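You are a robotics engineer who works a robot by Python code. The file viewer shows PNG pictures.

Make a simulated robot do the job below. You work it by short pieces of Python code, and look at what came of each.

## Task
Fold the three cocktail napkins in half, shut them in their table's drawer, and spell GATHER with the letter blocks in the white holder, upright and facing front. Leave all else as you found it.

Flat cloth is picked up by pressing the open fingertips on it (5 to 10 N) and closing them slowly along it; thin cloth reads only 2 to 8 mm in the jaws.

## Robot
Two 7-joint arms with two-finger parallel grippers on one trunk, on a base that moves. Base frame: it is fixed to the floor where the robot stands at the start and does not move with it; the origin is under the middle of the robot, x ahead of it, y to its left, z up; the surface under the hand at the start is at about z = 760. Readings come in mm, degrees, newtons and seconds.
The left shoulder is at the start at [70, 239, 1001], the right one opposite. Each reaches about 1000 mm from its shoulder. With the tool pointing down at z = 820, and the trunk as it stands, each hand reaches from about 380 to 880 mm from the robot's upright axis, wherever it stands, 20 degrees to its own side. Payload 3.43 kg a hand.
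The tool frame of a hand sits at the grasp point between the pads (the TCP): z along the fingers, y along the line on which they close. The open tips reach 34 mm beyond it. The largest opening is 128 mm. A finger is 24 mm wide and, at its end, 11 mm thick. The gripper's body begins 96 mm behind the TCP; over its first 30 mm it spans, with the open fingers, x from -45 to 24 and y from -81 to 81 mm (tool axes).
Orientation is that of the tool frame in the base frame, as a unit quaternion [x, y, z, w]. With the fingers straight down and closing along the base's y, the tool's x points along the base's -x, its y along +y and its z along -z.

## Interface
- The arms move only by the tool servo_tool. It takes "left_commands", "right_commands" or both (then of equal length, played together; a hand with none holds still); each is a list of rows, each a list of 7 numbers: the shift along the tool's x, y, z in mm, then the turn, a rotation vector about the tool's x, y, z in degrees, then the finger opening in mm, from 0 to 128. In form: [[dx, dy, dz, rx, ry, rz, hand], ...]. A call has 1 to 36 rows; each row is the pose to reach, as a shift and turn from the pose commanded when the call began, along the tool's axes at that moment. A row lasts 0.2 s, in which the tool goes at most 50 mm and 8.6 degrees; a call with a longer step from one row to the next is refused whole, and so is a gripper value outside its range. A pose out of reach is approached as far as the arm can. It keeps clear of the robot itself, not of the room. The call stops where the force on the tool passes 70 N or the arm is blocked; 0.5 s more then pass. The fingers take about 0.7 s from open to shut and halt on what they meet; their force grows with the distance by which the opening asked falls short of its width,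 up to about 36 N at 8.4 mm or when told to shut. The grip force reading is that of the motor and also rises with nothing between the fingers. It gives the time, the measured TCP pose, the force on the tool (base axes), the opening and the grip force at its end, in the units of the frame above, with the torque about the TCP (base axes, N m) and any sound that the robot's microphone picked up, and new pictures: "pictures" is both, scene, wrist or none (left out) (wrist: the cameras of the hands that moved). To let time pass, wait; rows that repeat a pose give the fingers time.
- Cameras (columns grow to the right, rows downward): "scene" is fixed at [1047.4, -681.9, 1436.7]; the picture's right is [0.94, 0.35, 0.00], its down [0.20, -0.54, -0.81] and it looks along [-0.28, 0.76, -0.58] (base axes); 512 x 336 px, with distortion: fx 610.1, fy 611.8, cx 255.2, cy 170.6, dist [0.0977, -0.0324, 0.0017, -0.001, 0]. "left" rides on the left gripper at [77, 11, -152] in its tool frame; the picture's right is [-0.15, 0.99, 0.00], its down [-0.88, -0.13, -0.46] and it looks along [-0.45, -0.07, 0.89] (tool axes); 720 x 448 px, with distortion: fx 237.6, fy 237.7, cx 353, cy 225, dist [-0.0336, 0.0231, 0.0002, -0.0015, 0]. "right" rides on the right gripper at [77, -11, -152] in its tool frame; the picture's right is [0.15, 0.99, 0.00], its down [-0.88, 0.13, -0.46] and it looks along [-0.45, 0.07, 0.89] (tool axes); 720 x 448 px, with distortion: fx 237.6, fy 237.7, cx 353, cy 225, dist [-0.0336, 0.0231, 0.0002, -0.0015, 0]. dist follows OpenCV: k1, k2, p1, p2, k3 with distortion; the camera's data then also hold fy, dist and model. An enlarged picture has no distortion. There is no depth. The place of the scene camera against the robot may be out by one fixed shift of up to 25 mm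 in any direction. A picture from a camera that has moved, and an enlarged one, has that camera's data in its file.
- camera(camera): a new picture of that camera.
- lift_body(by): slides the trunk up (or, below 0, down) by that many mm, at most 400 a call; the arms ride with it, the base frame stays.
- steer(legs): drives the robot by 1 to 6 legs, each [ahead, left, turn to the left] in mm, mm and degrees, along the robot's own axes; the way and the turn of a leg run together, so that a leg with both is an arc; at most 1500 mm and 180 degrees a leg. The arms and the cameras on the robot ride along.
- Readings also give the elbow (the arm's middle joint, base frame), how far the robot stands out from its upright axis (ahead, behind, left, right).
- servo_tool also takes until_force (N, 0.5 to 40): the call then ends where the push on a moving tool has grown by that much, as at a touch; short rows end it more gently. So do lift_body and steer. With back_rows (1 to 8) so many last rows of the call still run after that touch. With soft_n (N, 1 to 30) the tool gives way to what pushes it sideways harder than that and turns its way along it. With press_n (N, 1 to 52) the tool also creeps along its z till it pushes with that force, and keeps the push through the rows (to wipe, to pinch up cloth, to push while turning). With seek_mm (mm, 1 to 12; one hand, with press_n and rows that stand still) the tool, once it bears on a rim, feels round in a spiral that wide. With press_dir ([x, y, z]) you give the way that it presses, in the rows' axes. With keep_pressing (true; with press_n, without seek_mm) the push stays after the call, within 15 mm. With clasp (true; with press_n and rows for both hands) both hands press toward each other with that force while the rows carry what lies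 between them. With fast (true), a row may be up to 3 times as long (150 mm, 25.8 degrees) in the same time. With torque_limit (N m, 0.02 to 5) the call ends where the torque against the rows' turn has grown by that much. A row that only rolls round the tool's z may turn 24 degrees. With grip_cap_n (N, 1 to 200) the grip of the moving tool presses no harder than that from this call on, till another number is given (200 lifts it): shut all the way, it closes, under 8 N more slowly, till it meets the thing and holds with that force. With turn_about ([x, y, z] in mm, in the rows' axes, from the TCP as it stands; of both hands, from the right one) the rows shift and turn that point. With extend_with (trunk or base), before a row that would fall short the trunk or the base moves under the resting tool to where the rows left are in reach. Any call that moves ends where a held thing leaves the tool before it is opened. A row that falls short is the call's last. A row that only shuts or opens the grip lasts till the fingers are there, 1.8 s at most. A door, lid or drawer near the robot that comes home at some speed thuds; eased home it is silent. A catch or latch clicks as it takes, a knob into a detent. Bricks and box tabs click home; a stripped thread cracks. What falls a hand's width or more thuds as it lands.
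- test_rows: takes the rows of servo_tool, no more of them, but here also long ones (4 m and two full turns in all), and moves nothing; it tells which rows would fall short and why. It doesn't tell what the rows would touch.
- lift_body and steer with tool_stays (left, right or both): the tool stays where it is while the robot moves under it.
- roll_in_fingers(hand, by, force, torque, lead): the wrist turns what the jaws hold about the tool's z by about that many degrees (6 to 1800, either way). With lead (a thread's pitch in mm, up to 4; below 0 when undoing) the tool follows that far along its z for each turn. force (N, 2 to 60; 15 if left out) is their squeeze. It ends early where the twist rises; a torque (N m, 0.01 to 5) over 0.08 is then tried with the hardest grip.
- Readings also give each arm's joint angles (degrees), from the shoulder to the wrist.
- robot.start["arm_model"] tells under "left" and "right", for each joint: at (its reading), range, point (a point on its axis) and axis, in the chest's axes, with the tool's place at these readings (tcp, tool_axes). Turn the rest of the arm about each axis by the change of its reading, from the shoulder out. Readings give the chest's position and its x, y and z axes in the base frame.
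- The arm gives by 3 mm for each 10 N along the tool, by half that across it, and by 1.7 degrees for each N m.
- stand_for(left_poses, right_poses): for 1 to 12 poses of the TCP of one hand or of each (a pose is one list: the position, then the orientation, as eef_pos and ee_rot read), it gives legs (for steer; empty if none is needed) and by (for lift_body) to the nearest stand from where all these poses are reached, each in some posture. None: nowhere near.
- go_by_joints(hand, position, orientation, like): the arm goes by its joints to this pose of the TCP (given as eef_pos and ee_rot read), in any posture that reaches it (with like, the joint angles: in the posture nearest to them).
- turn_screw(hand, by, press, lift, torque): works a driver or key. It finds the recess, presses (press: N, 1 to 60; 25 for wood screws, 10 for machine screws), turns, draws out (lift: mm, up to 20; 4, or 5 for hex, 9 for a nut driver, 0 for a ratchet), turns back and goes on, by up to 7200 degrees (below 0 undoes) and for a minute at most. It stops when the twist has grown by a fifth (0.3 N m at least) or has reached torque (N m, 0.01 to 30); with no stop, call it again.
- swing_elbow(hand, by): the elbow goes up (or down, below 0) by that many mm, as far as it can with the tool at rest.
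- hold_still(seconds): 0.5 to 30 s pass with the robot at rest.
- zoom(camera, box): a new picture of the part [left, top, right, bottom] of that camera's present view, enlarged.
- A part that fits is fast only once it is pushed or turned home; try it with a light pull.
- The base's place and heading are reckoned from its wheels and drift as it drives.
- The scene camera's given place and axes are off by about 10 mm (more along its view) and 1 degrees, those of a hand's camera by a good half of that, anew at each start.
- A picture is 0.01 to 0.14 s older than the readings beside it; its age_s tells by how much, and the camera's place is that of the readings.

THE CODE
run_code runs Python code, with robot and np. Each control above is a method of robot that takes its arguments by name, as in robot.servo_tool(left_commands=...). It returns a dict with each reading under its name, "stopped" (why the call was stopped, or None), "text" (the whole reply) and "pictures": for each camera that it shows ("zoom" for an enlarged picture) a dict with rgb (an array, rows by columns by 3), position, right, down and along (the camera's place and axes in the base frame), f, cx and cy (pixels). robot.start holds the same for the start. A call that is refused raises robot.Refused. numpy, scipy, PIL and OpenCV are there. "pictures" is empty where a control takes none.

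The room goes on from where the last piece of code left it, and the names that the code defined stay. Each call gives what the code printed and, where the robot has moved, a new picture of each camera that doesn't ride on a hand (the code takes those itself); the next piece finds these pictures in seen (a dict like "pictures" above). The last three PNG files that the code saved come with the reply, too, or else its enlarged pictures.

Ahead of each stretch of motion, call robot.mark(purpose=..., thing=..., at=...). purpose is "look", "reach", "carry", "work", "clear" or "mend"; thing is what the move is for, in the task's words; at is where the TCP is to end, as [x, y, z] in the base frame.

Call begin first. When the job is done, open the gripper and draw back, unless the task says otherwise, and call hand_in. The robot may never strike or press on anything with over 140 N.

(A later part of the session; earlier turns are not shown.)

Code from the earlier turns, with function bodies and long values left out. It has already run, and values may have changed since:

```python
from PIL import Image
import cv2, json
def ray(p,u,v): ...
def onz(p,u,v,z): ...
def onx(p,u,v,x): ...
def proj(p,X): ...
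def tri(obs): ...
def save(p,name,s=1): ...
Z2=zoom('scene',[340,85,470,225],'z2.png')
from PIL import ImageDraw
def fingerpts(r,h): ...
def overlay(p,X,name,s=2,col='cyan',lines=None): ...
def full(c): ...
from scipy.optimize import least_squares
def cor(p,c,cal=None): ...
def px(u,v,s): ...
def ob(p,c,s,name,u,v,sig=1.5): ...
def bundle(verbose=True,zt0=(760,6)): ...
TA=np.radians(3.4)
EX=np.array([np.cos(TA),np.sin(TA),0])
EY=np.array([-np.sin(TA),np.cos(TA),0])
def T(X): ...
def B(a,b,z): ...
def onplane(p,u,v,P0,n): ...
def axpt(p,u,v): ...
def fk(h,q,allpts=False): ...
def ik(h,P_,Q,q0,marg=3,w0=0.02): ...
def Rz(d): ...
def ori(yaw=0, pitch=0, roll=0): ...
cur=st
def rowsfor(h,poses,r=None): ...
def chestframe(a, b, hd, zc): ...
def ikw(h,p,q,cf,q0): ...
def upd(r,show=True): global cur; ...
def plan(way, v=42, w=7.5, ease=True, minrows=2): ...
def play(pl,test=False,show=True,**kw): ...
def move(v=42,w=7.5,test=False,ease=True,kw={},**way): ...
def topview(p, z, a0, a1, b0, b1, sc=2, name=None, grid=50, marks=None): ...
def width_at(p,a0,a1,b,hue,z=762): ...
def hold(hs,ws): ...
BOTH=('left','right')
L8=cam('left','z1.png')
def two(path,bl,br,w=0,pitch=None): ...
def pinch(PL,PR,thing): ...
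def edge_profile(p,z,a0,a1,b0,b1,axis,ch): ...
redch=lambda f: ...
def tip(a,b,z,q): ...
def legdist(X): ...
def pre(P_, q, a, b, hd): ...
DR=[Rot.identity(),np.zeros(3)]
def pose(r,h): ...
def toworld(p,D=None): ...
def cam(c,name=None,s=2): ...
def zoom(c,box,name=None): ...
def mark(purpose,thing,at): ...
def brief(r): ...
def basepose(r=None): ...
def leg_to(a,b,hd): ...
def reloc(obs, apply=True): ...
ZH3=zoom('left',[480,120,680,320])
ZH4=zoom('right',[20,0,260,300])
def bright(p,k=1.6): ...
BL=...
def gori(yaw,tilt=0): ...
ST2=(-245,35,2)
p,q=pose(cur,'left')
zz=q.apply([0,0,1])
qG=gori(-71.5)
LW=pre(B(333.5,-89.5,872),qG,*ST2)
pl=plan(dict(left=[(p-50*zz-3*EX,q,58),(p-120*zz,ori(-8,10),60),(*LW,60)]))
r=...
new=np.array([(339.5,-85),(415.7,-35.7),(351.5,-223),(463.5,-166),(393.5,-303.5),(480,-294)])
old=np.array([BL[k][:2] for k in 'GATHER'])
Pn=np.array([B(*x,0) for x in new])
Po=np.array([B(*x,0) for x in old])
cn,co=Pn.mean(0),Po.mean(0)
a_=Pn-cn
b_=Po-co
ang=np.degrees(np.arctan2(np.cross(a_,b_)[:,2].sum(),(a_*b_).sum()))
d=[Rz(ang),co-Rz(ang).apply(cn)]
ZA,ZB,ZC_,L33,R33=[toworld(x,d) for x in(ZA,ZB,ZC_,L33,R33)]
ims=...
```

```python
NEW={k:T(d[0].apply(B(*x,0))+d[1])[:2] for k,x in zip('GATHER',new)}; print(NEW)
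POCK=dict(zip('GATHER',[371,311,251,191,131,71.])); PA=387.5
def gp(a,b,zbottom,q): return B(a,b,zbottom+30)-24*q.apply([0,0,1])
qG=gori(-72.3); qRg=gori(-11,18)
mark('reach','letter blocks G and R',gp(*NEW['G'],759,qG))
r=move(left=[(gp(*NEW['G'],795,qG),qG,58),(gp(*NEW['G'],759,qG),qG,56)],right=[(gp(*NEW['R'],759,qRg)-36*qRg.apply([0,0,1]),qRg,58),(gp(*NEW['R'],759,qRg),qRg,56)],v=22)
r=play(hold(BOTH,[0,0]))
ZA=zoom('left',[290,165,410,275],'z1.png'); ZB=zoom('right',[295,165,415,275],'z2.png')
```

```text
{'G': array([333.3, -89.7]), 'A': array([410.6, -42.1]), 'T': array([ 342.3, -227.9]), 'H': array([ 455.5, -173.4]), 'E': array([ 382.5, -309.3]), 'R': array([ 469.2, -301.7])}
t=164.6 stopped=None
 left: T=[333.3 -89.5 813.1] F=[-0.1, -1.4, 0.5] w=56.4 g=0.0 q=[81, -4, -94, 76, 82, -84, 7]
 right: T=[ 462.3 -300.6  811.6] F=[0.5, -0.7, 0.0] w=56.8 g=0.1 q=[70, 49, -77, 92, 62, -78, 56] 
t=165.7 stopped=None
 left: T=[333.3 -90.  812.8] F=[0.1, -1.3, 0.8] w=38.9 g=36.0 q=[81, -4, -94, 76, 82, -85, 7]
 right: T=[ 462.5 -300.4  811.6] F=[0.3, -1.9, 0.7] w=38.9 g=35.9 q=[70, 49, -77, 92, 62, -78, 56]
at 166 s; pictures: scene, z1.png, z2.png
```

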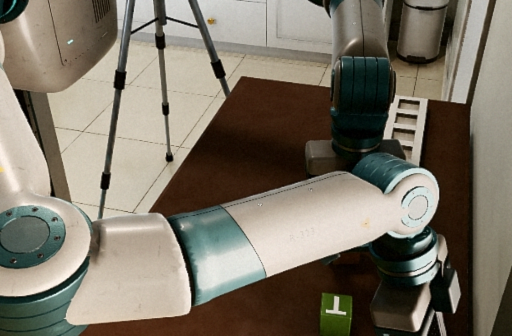

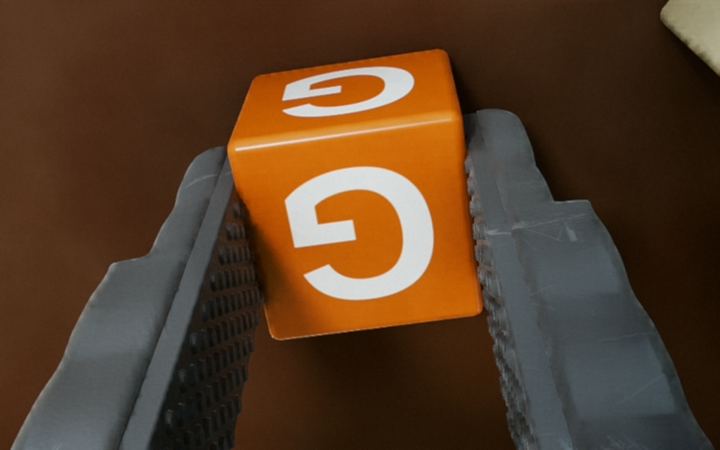

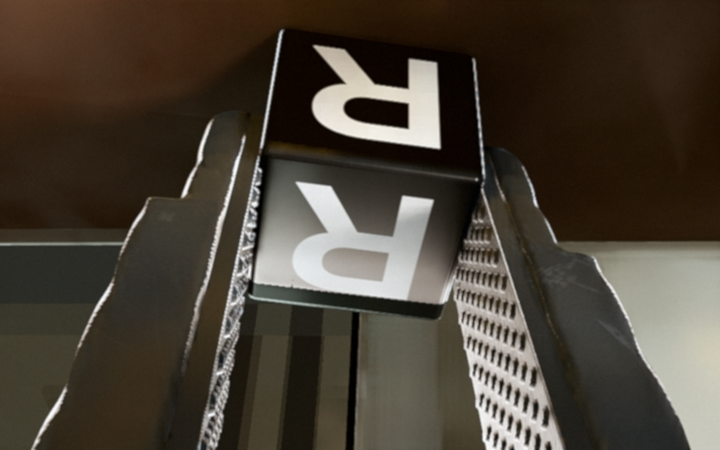

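```python
from scipy.ndimage import map_coordinates
def edgefit(p,segfun,x0,prior,search=(8,4,3),n=14,name=None,s=2):
    img=cv2.GaussianBlur(np.sqrt(p['rgb'].astype(np.float32)/255),(0,0),0.9); H,W=img.shape[:2]
    x=np.array(x0,float); ts=np.linspace(.15,.85,n)
    def pts(x): 
        S_=np.array(segfun(x)); A=S_[:,0][:,None]+ts[None,:,None]*(S_[:,1]-S_[:,0])[:,None]; D=np.repeat((S_[:,1]-S_[:,0])[:,None],n,1)
        return A.reshape(-1,3),D.reshape(-1,3)
    for sr in search:
        A,D=pts(x); uv=proj(p,A); t=proj(p,A+D*1e-3)-uv; t/=np.linalg.norm(t,axis=1)[:,None]; nn=np.c_[-t[:,1],t[:,0]]
        o=np.arange(-sr,sr+.01,.25); Q=uv[:,None]+o[None,:,None]*nn[:,None]
        prof=np.stack([sum(map_coordinates(img[...,c],[Q[...,1]+k*t[:,1:2],Q[...,0]+k*t[:,0:1]],order=1,mode='nearest') for k in(-2,0,2))/3 for c in range(3)],-1)
        gm=np.linalg.norm(np.gradient(prof,axis=1),axis=-1)*4; j=(gm*np.exp(-(o/sr)**2*.7)).argmax(1); gs=gm[np.arange(len(j)),j]
        ok=(gs>0.008)&(uv[:,0]>3)&(uv[:,0]<W-3)&(uv[:,1]>3)&(uv[:,1]<H-3)&(j>0)&(j<len(o)-1); tg=uv+o[j][:,None]*nn
        def res(y): return np.r_[(((proj(p,pts(y)[0])-tg)*nn).sum(1))[ok],(y-np.array(x0))/np.array(prior)]
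        so=least_squares(res,x,loss='cauchy',f_scale=1.0); x=so.x
    if name:
        im=Image.fromarray(p['rgb']).resize((W*s,H*s),Image.LANCZOS); dd=ImageDraw.Draw(im)
        for a,b in segfun(x): dd.line([tuple(v) for v in (proj(p,np.linspace(a,b,6))+.5)*s-.5],fill='cyan')
        for u,v in (tg[ok]+.5)*s-.5: dd.ellipse([u-1.5,v-1.5,u+1.5,v+1.5],fill='magenta')
        im.save(name)
    return x,float(np.median(np.abs(so.fun[:ok.sum()]))),int(ok.sum())
SB=39.5
def cubesegs(c,Rb,cam_pos,s=SB,bev=0.5):
    segs=[]; h=s/2; M=Rb.as_matrix()
    for i in range(3):
        j,k=(i+1)%3,(i+2)%3
        for sj in(-1,1):
            for sk in(-1,1):
                vis=[((cam_pos-(c+h*sg*M[:,ax]))@(sg*M[:,ax]))>2 for ax,sg in((j,sj),(k,sk))]
                if vis[0]!=vis[1]:
                    m=c+(h-bev)*(sj*M[:,j]+sk*M[:,k]); segs.append((m-h*M[:,i],m+h*M[:,i]))
    return segs
def fitcube(p,a,b,ang,zb=759,name=None,search=(10,5,3),zp=1.0):
    cp=p['position']; c0=B(a,b,zb+SB/2); R0=Rz(np.degrees(TA)+ang); base=cubesegs(c0,R0,cp)
    loc=[[R0.inv().apply(e-c0) for e in sg] for sg in base]
    def f(x): R_=Rz(np.degrees(TA)+x[3]); c=B(x[0],x[1],x[2]+SB/2); return [[c+R_.apply(e) for e in sg] for sg in loc]
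    return edgefit(p,f,[a,b,zb,ang],[5,5,zp,3],search=search,name=name)
fg=fitcube(cor(ZA,'left'),*NEW['G'],17.7,name='z1.png',zp=.3); fr=fitcube(cor(ZB,'right'),*NEW['R'],-11,name='z2.png',zp=.3)
print(np.round(fg[0],2).tolist(),fg[1:],np.round(fr[0],2).tolist(),fr[1:])
for h,f in(('left',fg),('right',fr)):
    p,q=pose(cur,h); print(h,'centre in tool',q.inv().apply(B(f[0][0],f[0][1],f[0][2]+SB/2)-p).round(2).tolist(),'tool y angle',np.degrees(np.arctan2(q.apply([0,1,0])@EY,q.apply([0,1,0])@EX))-90)
```

```text
[332.51, -88.76, 762.92, 17.27] (0.2862768105743796, 84) [470.02, -301.98, 758.96, -10.01] (0.4702627725374388, 84)
left centre in tool [1.39, -0.24, 30.13] tool y angle -72.30071877183438
right centre in tool [2.75, -0.13, 33.67] tool y angle -11.188805884458006
at 166 s; pictures: z1.png, z2.png
```

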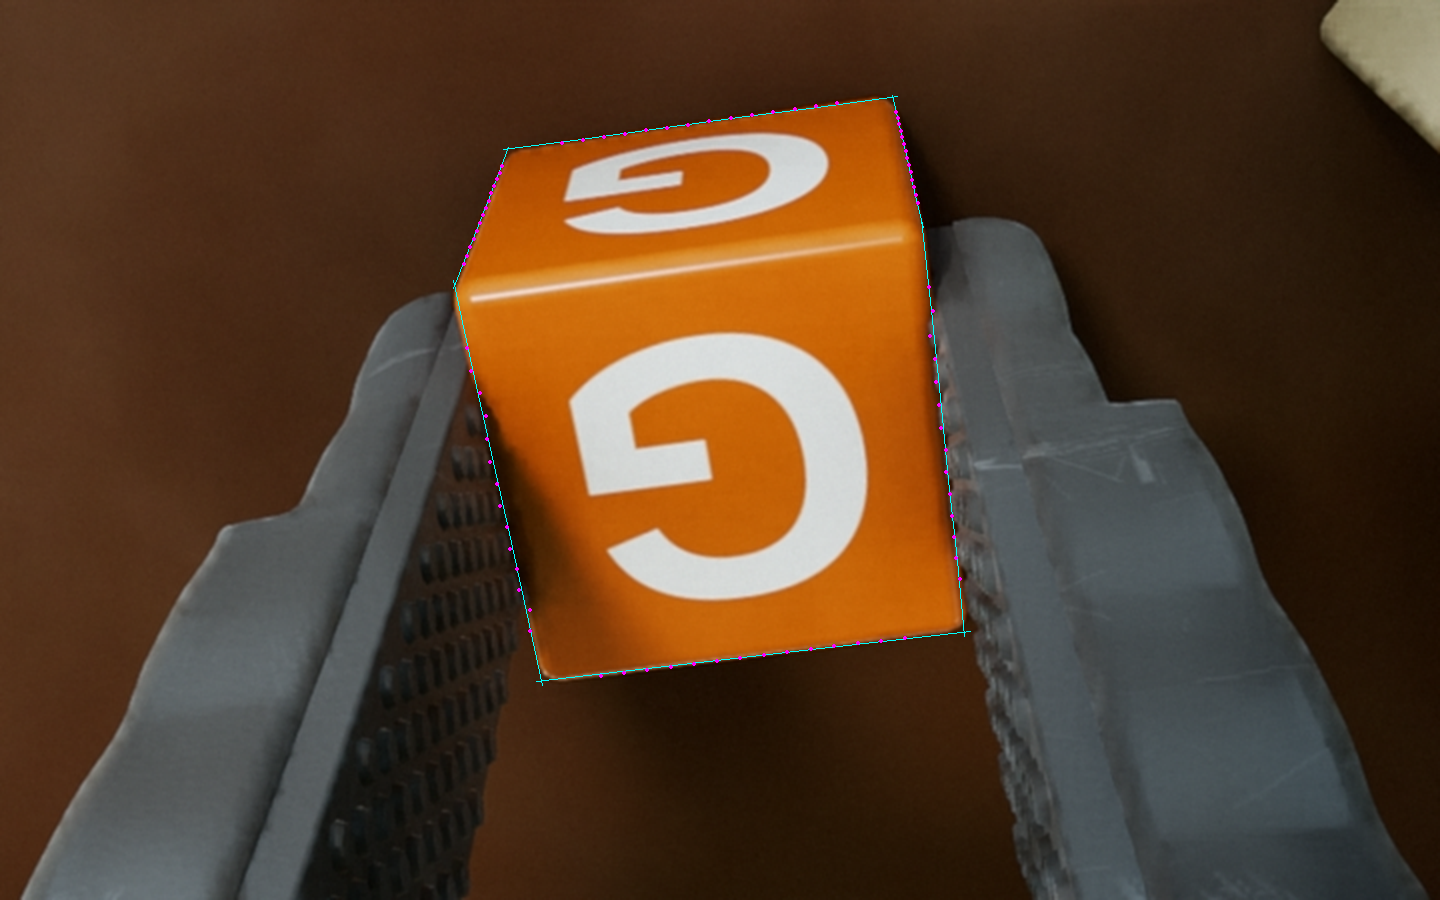

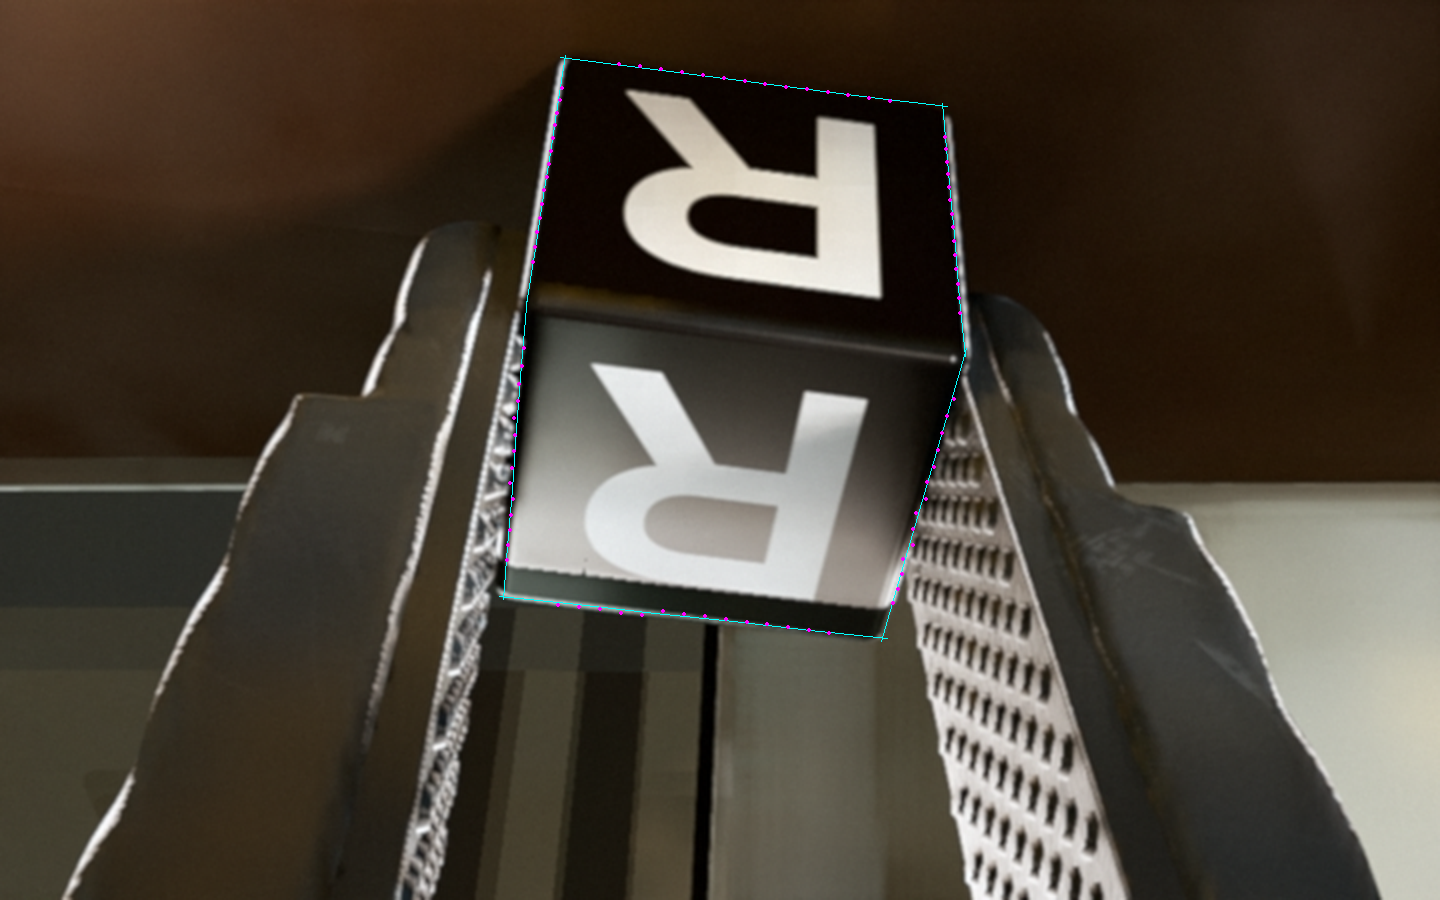

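```python
SB=40.; ZT=760.
def cubesegs(c,Rb,cam_pos,s=SB,bev=0.5):
    segs=[]; h=s/2; M=Rb.as_matrix()
    for i in range(3):
        j,k=(i+1)%3,(i+2)%3
        for sj in(-1,1):
            for sk in(-1,1):
                vis=[((cam_pos-(c+h*sg*M[:,ax]))@(sg*M[:,ax]))>0 for ax,sg in((j,sj),(k,sk))]
                if vis[0]!=vis[1]:
                    m=c+(h-bev)*(sj*M[:,j]+sk*M[:,k]); segs.append((m-h*M[:,i],m+h*M[:,i]))
    return segs
HELD={}
def inhand(h,p,a,b,front,name=None):
    f=fitcube(cor(p,h),a,b,front,zb=ZT,name=name,zp=.05); x=f[0]; P_,q=pose(cur,h)
    c=q.inv().apply(B(x[0],x[1],ZT+SB/2)-P_)
    yang=np.degrees(np.arctan2(q.apply([0,1,0])@EY,q.apply([0,1,0])@EX)); fa=yang+90*np.round((x[3]-yang)/90)
    HELD[h]=(c,q.inv()*Rz(np.degrees(TA)+fa)); print(h,np.round(x,2).tolist(),f[1:],'centre in tool',c.round(2).tolist(),'front',round(fa,2))
inhand('left',ZA,*NEW['G'],107.7); inhand('right',ZB,*NEW['R'],169)
def tcpfor(h,a,b,zb,front=180.):
    c,Rb=HELD[h]; q=Rz(np.degrees(TA)+front)*Rb.inv(); return B(a,b,zb+SB/2)-q.apply(c),q
pl0,_=pose(cur,'left'); pr0,_=pose(cur,'right')
way=dict(left=[(*tcpfor('left',333,-88,785,107.7),0),(*tcpfor('left',335,-30,828,118),0),(*tcpfor('left',380,320,825,176),0),(*tcpfor('left',PA,371,800),0),(*tcpfor('left',PA,371,786),0)],
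         right=[(*tcpfor('right',466,-301,785,169),0),(*tcpfor('right',450,-270,828,170),0),(*tcpfor('right',394,30,825,179),0),(*tcpfor('right',PA,71,800),0),(*tcpfor('right',PA,71,786),0)])
mark('carry','letter blocks G and R',tcpfor('left',PA,371,771)[0])
pl=plan(way,v=38); r=play(pl,test=True)
if 'short' not in r['text']:
    r=play(pl)
    ZA=zoom('left',[260,140,440,280],'z1.png'); ZB=zoom('right',[270,140,450,280],'z2.png')
```

```text
left [332.63, -89.86, 760.03, 107.17] (0.2926617097343701, 84) centre in tool [0.3, -0.45, 32.8] front 107.7
right [471.53, -302.12, 757.01, 169.9] (0.4384240228370444, 84) centre in tool [0.92, 0.03, 32.91] front 168.81
16 rows: every row is in reach
t=170.5 stopped=None
 left: T=[387.9 372.  839. ] F=[0.6, -0.8, -0.7] w=38.9 g=36.0 q=[82, 47, -90, 92, 84, -84, 44]
 right: T=[376.6  70.6 837.1] F=[1.1, -0.9, -0.8] w=38.9 g=36.2 q=[74, 15, -83, 99, 57, -93, 82]
at 171 s; pictures: scene, z1.png, z2.png
```

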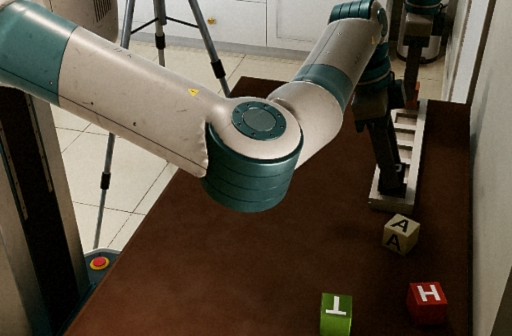

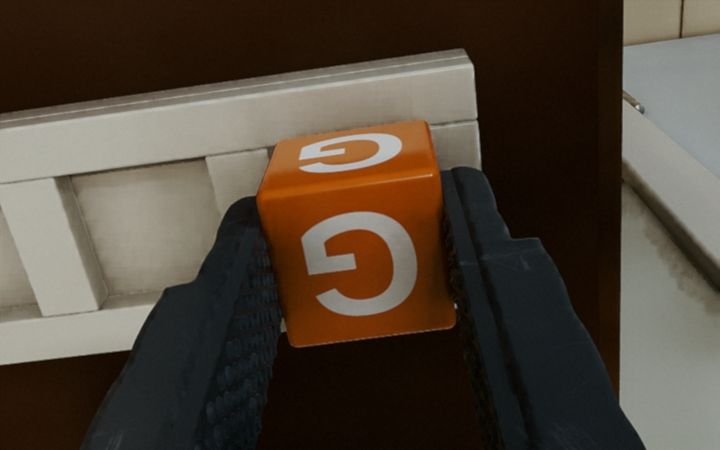

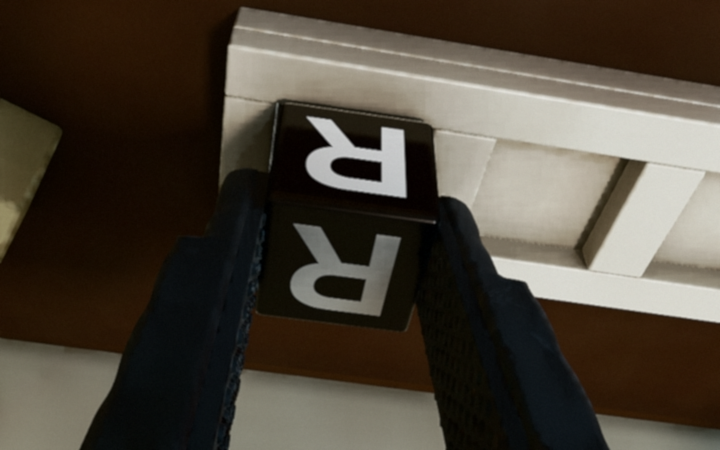

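```python
def occl_mask(p,h):
    H,W=p['rgb'].shape[:2]; m=np.zeros((H,W),np.uint8); P_,q=pose(cur,h); w=cur[h+'_width']/2
    hulls=[[P_+q.apply([x,s*y,z]) for x in(-16,16) for y,z in((w-2,37),(w+14,37),(w+22,0),(w+24,-70),(w-2,-70))] for s in(-1,1)]
    if h in HELD and cur[h+'_width']<45:
        c,Rb=HELD[h]; hulls.append([P_+q.apply(c+Rb.apply(np.array([i,j,k])*21.5)) for i in(-1,1) for j in(-1,1) for k in(-1,1)])
    for b in PLACED.values(): hulls.append([B(PA+i*22,b+j*22,z) for i in(-1,1) for j in(-1,1) for z in(781,813)])
    for hl in hulls: cv2.fillConvexPoly(m,cv2.convexHull(proj(p,hl).astype(np.int32)),1)
    return m
PLACED={}
HW=21.25
def holdersegs():
    S_=[]
    for i in range(6):
        b=-150+60*i
        for s in(-1,1):
            S_.append(((-HW,b+s*HW,0),(HW,b+s*HW,0))); S_.append(((s*HW,b-HW,0),(s*HW,b+HW,0)))
        S_.append(((35.8,b-30,0),(35.8,b+30,0)))
    S_+= [((-35,s*185.3,0),(35,s*185.3,0)) for s in(-1,1)]
    return np.array(S_,float)
def fitholder(p,h,x0=(387.5,221,781.3,0),name=None,zp=0.3):
    p=cor(p,h); m=occl_mask(p,h); H,W=m.shape
    def place(x,S_): return [[B(x[0],x[1],x[2])+Rz(np.degrees(TA)+x[3]).apply(e) for e in sg] for sg in S_]
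    S0=holdersegs(); sub=[]
    for a,b in S0:
        for k in range(3): sub.append((a+(b-a)*k/3,a+(b-a)*(k+1)/3))
    keep=[]
    for sg,w in zip(sub,place(x0,sub)):
        uv=proj(p,np.linspace(w[0],w[1],4))
        if (uv>4).all() and (uv[:,0]<W-4).all() and (uv[:,1]<H-4).all() and not m[uv[:,1].astype(int),uv[:,0].astype(int)].any() and ((w[0]-p['position'])@p['along'])>50: keep.append(sg)
    return edgefit(p,lambda x:place(x,keep),x0,[5,5,zp,2],search=(9,5,3),n=5,name=name)
def pocket(x,b): return T(B(x[0],x[1],0)+Rz(np.degrees(TA)+x[3]).apply([0,b-221,0]))[:2]
def blocknow(h):
    P_,q=pose(cur,h); c,Rb=HELD[h]; return T(P_+q.apply(c))-[0,0,SB/2],(Rz(-np.degrees(TA)-180)*q*Rb).as_rotvec(degrees=True)
fl=fitholder(ZA,'left',name='z1.png'); fr=fitholder(ZB,'right',name='z2.png')
for h,f,b,Z in(('left',fl,371,ZA),('right',fr,71,ZB)):
    bn=blocknow(h); fc=fitcube(cor(Z,h),bn[0][0],bn[0][1],180,zb=bn[0][2],zp=.05,search=(5,3))
    print(h,np.round(f[0],2).tolist(),f[1:],'pocket',pocket(f[0],b).round(2).tolist(),'block',bn[0].round(2).tolist(),bn[1].round(2).tolist(),'seen',np.round(fc[0],2).tolist())
```

```text
left [390.18, 219.52, 780.3, -0.24] (0.2525232969048121, 45) pocket [390.81, 369.52] block [387.69, 371.37, 786.2] [0.03, 0.16, -0.1] seen [387.43, 371.86, 786.2, 180.07]
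right [391.49, 220.18, 780.68, -0.72] (0.29600082363088454, 65) pocket [389.6, 70.19] block [385.78, 70.74, 785.5] [-0.16, -0.01, 0.33] seen [384.6, 70.36, 784.7, 181.35]
at 171 s; pictures: z1.png, z2.png
```

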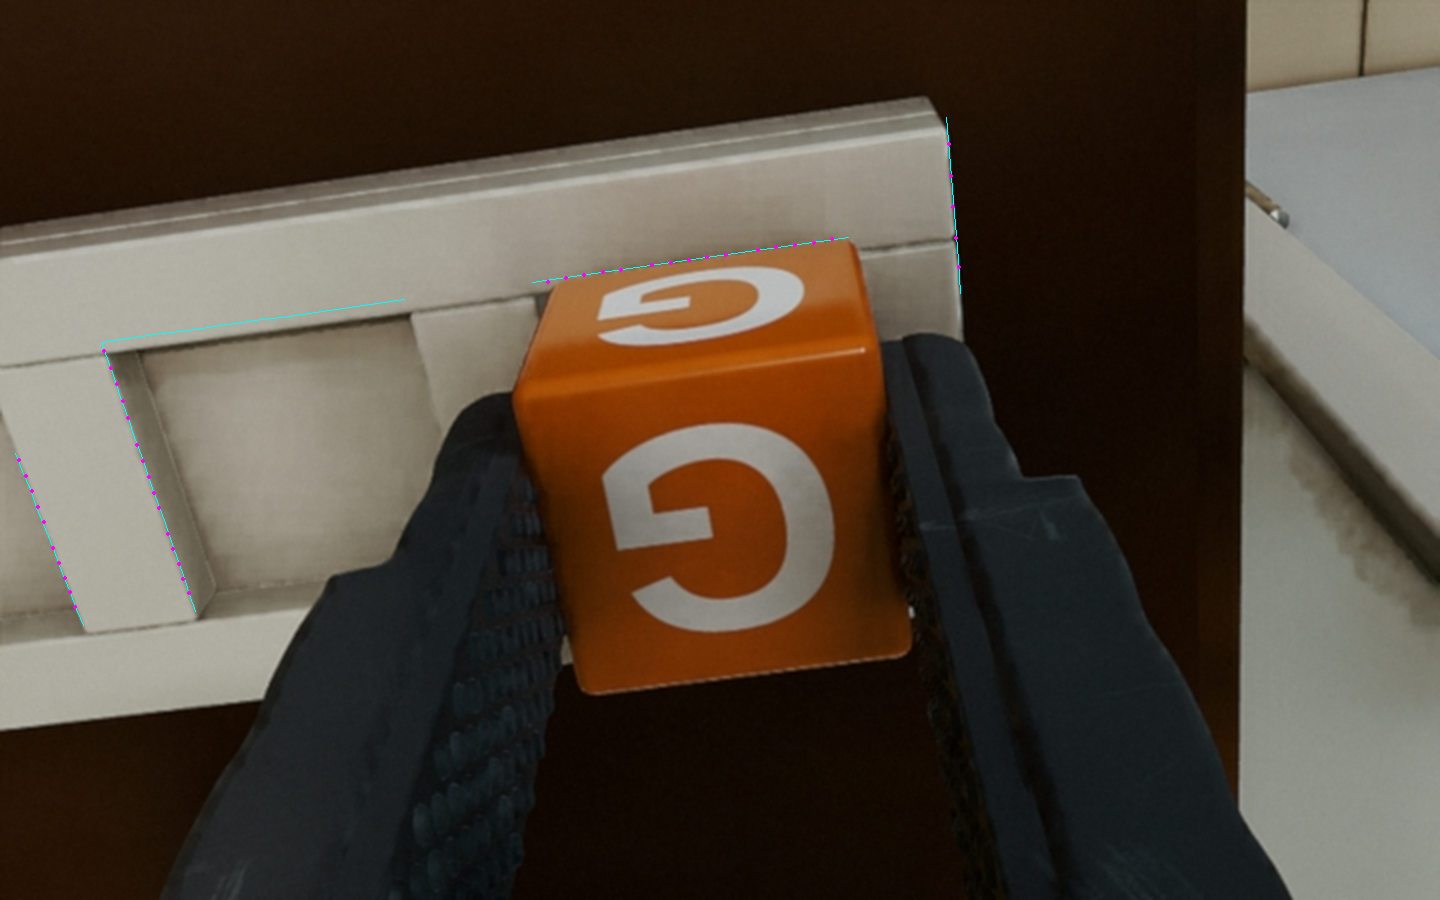

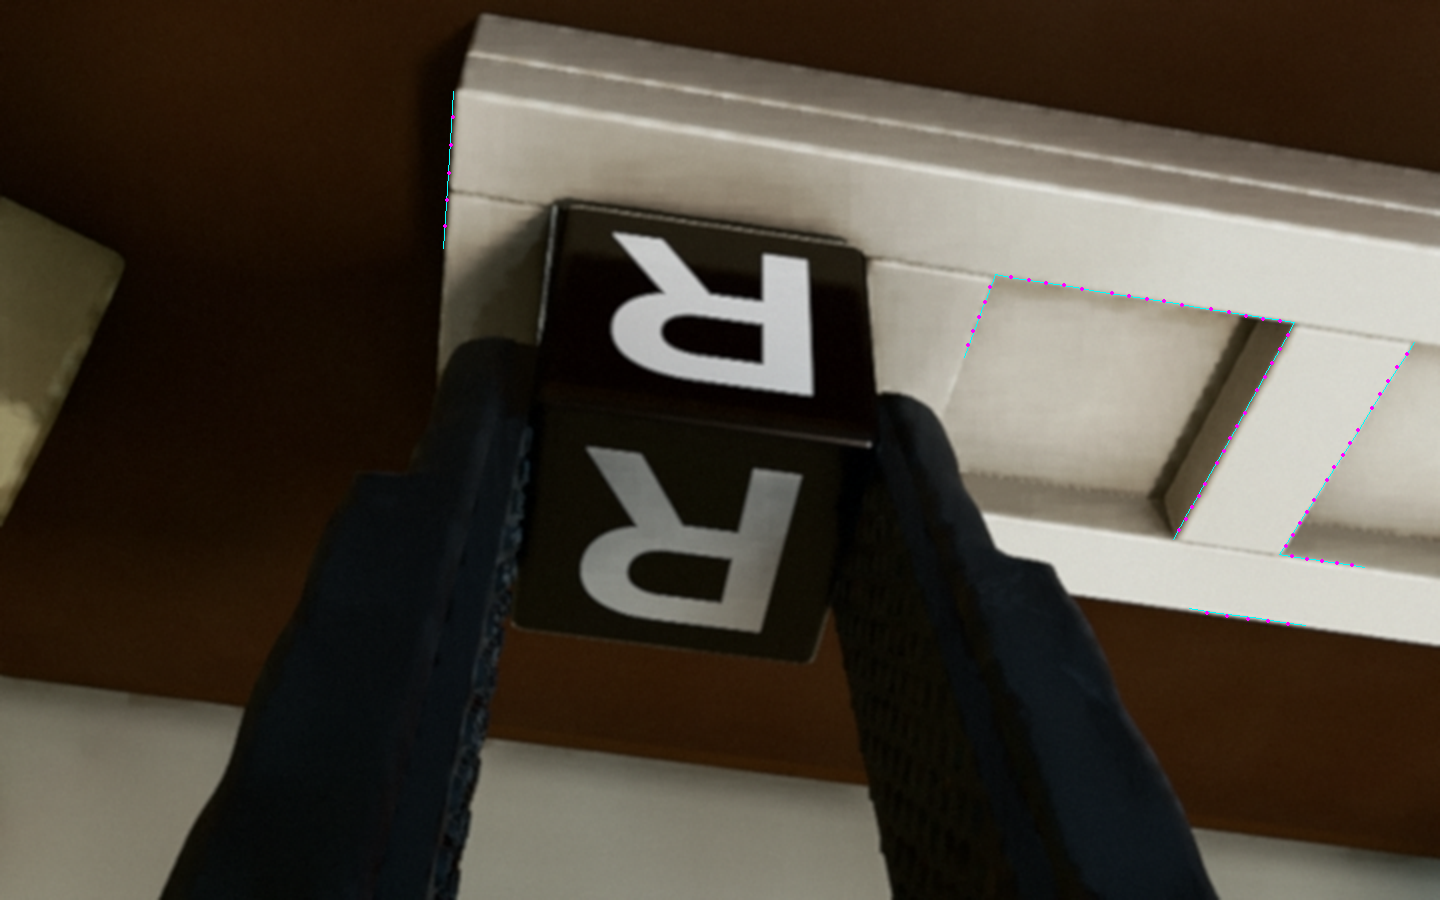

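```python
_om=occl_mask
def occl_mask(p,h): return cv2.dilate(_om(p,h),np.ones((17,17),np.uint8))
ZA2=zoom('left',[180,130,440,290]); ZB2_=zoom('right',[280,130,540,290])
fl=fitholder(ZA2,'left',x0=(392.5,219.7,781.3,-.8),name='z1.png'); fr=fitholder(ZB2_,'right',x0=(391.5,220.2,781.3,-.7))
for h,f,b in(('left',fl,371),('right',fr,71)): print(h,np.round(f[0],2).tolist(),f[1:],'pocket',pocket(f[0],b).round(2).tolist())
ZR_=zoom('right',[320,160,400,250]); bn=blocknow('right')
fc=fitcube(bright(cor(ZR_,'right'),1.5),bn[0][0],bn[0][1],180,zb=bn[0][2],zp=3,search=(9,5,3),name='z2.png'); print(bn[0],np.round(fc[0],2).tolist())
```

```text
left [391.35, 219.87, 780.79, -0.41] (0.20055880210274127, 105) pocket [392.44, 369.87]
right [391.21, 220.09, 780.92, -0.66] (0.28042424651606657, 150) pocket [389.48, 70.1]
[385.8  70.7 785.5] [385.32, 70.46, 783.6, 180.29]
at 171 s; pictures: z1.png, z2.png
```

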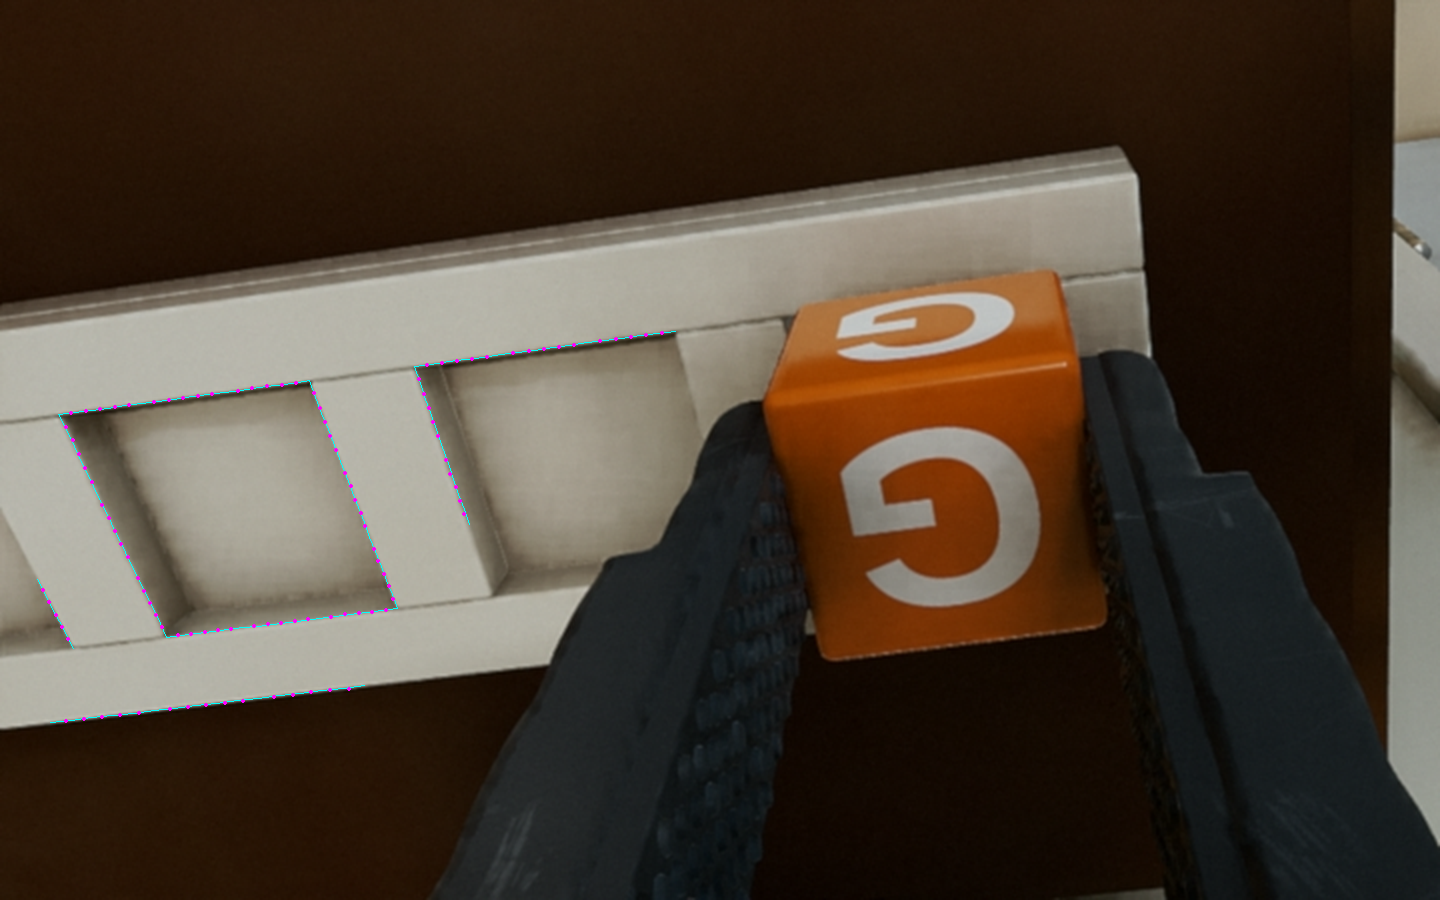

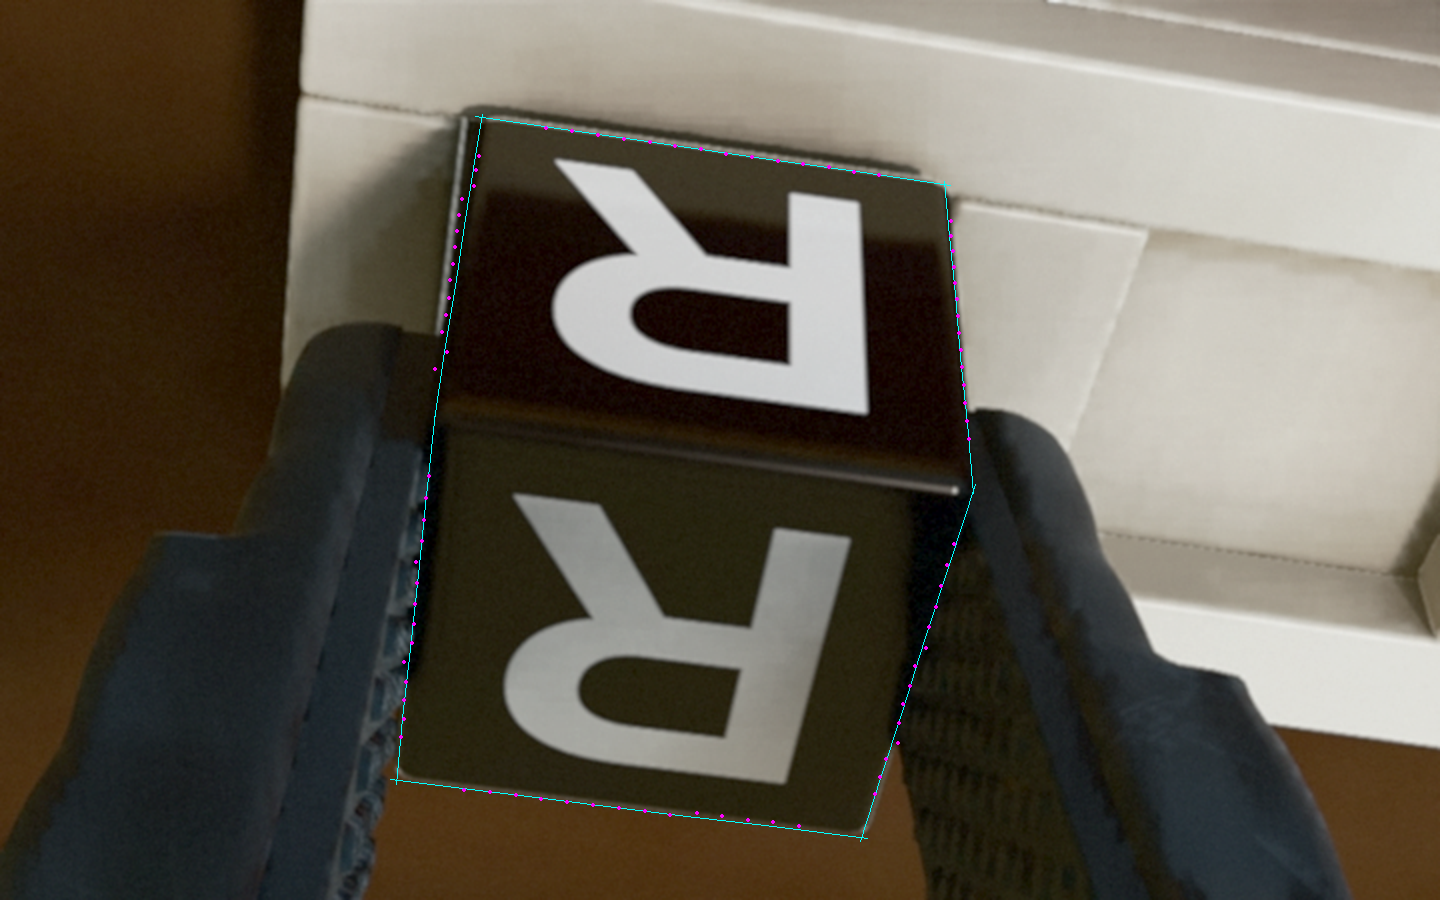

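```python
HX=np.array([391.3,220.0,781,-0.55]); FR=180-0.55
def fixheld(h,a,b):
    P_,q=pose(cur,h); bn=blocknow(h)[0]; HELD[h]=(q.inv().apply(B(a,b,bn[2]+SB/2)-P_),HELD[h][1])
fixheld('left',387.45,371.8); fixheld('right',383.8,70.5)
tg=dict(left=(392.5,369.9),right=(389.5,70.1))
r=move(**{h:[(*tcpfor(h,*tg[h],784.5,FR),0)] for h in BOTH},v=6,kw=dict(show=False))
print([ (blocknow(h)[0].round(2).tolist()) for h in BOTH])
r=move(**{h:[(*tcpfor(h,*tg[h],766,FR),0)] for h in BOTH},v=3,ease=False,kw=dict(until_force=4))
print([ (blocknow(h)[0].round(2).tolist()) for h in BOTH])
ZA=zoom('left',[260,140,440,280],'z1.png'); ZB=zoom('right',[270,140,450,280],'z2.png')
```

```text
[[392.7, 369.21, 784.6], [389.45, 69.87, 784.91]]
t=173.4 stopped=stopped in row 7 (right hand): the force on the tool changed by as much as was asked; the commanded pose now lies on the row's line, as far along as the tool got
 left: T=[393.1 369.9 824.9] F=[-0.1, -1.0, 0.9] w=38.9 g=36.4 q=[81, 46, -90, 91, 84, -84, 43]
 right: T=[382.7  70.2 823.8] F=[0.7, 0.3, 0.4] w=38.9 g=36.1 q=[73, 15, -83, 98, 56, -92, 82] {'stopped in row 7 (right hand)': "the force on the tool changed by as much as was asked; the commanded pose now lies on the row's line, as far along as the tool got"}
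[[392.6, 369.69, 772.1], [390.07, 69.94, 772.24]]
at 173 s; pictures: scene, z1.png, z2.png
```

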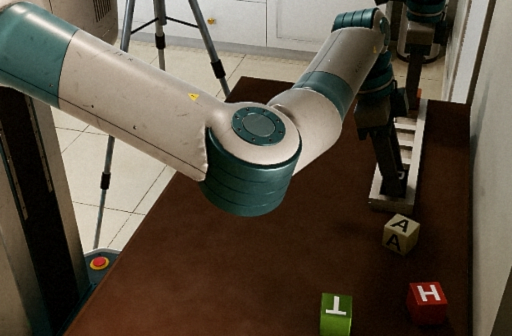

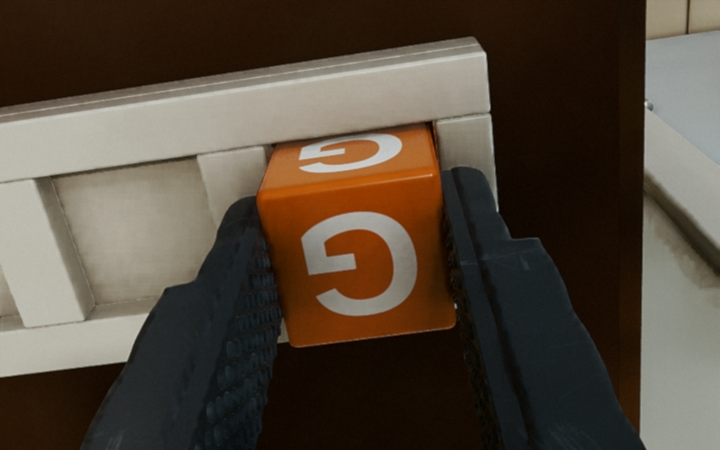

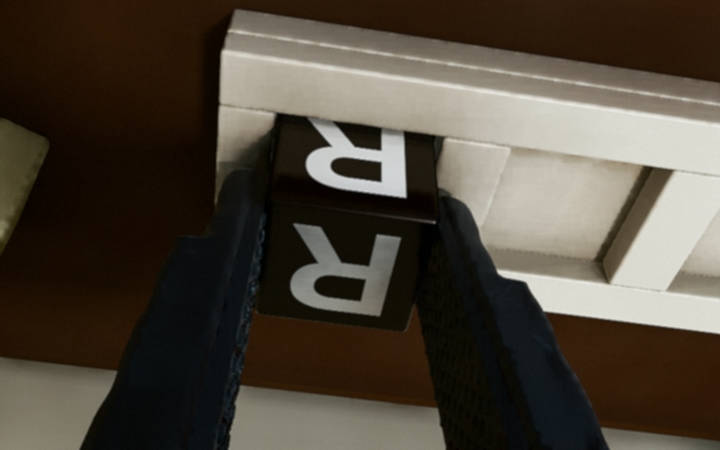

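```python
PLACED.update(G=370,R=70); PA=391.3
def release(hs,w=52):
    for h in hs: HELD.pop(h,None)
    return play(hold(hs,[w]),show=False)
mark('clear','letter blocks G and R',pose(cur,'left')[0]+[0,0,45])
release(BOTH)
pl0,ql0=pose(cur,'left'); pr0,qr0=pose(cur,'right')
qA=gori(-23.3); qE=gori(74)
mark('reach','letter blocks A and E',gp(*NEW['A'],ZT,qA))
way=dict(left=[(pl0+[0,0,30],ql0,54),(B(388,335,880),gori(-3),58),(B(405,5,882),gori(-21),58),(gp(*NEW['A'],802,qA),qA,58)],
         right=[(pr0+[0,0,30],qr0,54),(B(375,35,880),gori(7,15),58),(B(381,-268,882),gori(68,1),58),(gp(*NEW['E'],802,qE),qE,58)])
pl=plan(way); r=play(pl,test=True)
if 'short' not in r['text']:
    r=play(pl)
    ZA=zoom('left',[290,150,410,260]); ZB=zoom('right',[295,150,415,260])
    fa=fitcube(cor(ZA,'left'),*NEW['A'],246.7,zb=ZT,zp=.05,name='z1.png',search=(14,7,3)); fe=fitcube(cor(ZB,'right'),*NEW['E'],-16,zb=ZT,zp=.05,name='z2.png',search=(14,7,3))
    print(np.round(fa[0],2).tolist(),fa[1:],np.round(fe[0],2).tolist(),fe[1:])
```

```text
13 rows: every row is in reach
t=177.9 stopped=None
 left: T=[411.3 -42.5 855.3] F=[0.7, -0.7, -0.7] w=57.8 g=0.0 q=[84, -1, -89, 66, 84, -88, 43]
 right: T=[ 382.5 -309.3  854. ] F=[-0.2, -0.5, -0.2] w=57.8 g=0.0 q=[78, 53, -81, 95, 83, -90, -32] 
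[410.99, -41.78, 761.39, 246.15] (0.3191438842720766, 84) [382.68, -309.54, 760.02, -16.14] (0.30043794950722913, 84)
at 178 s; pictures: scene, z1.png, z2.png
```

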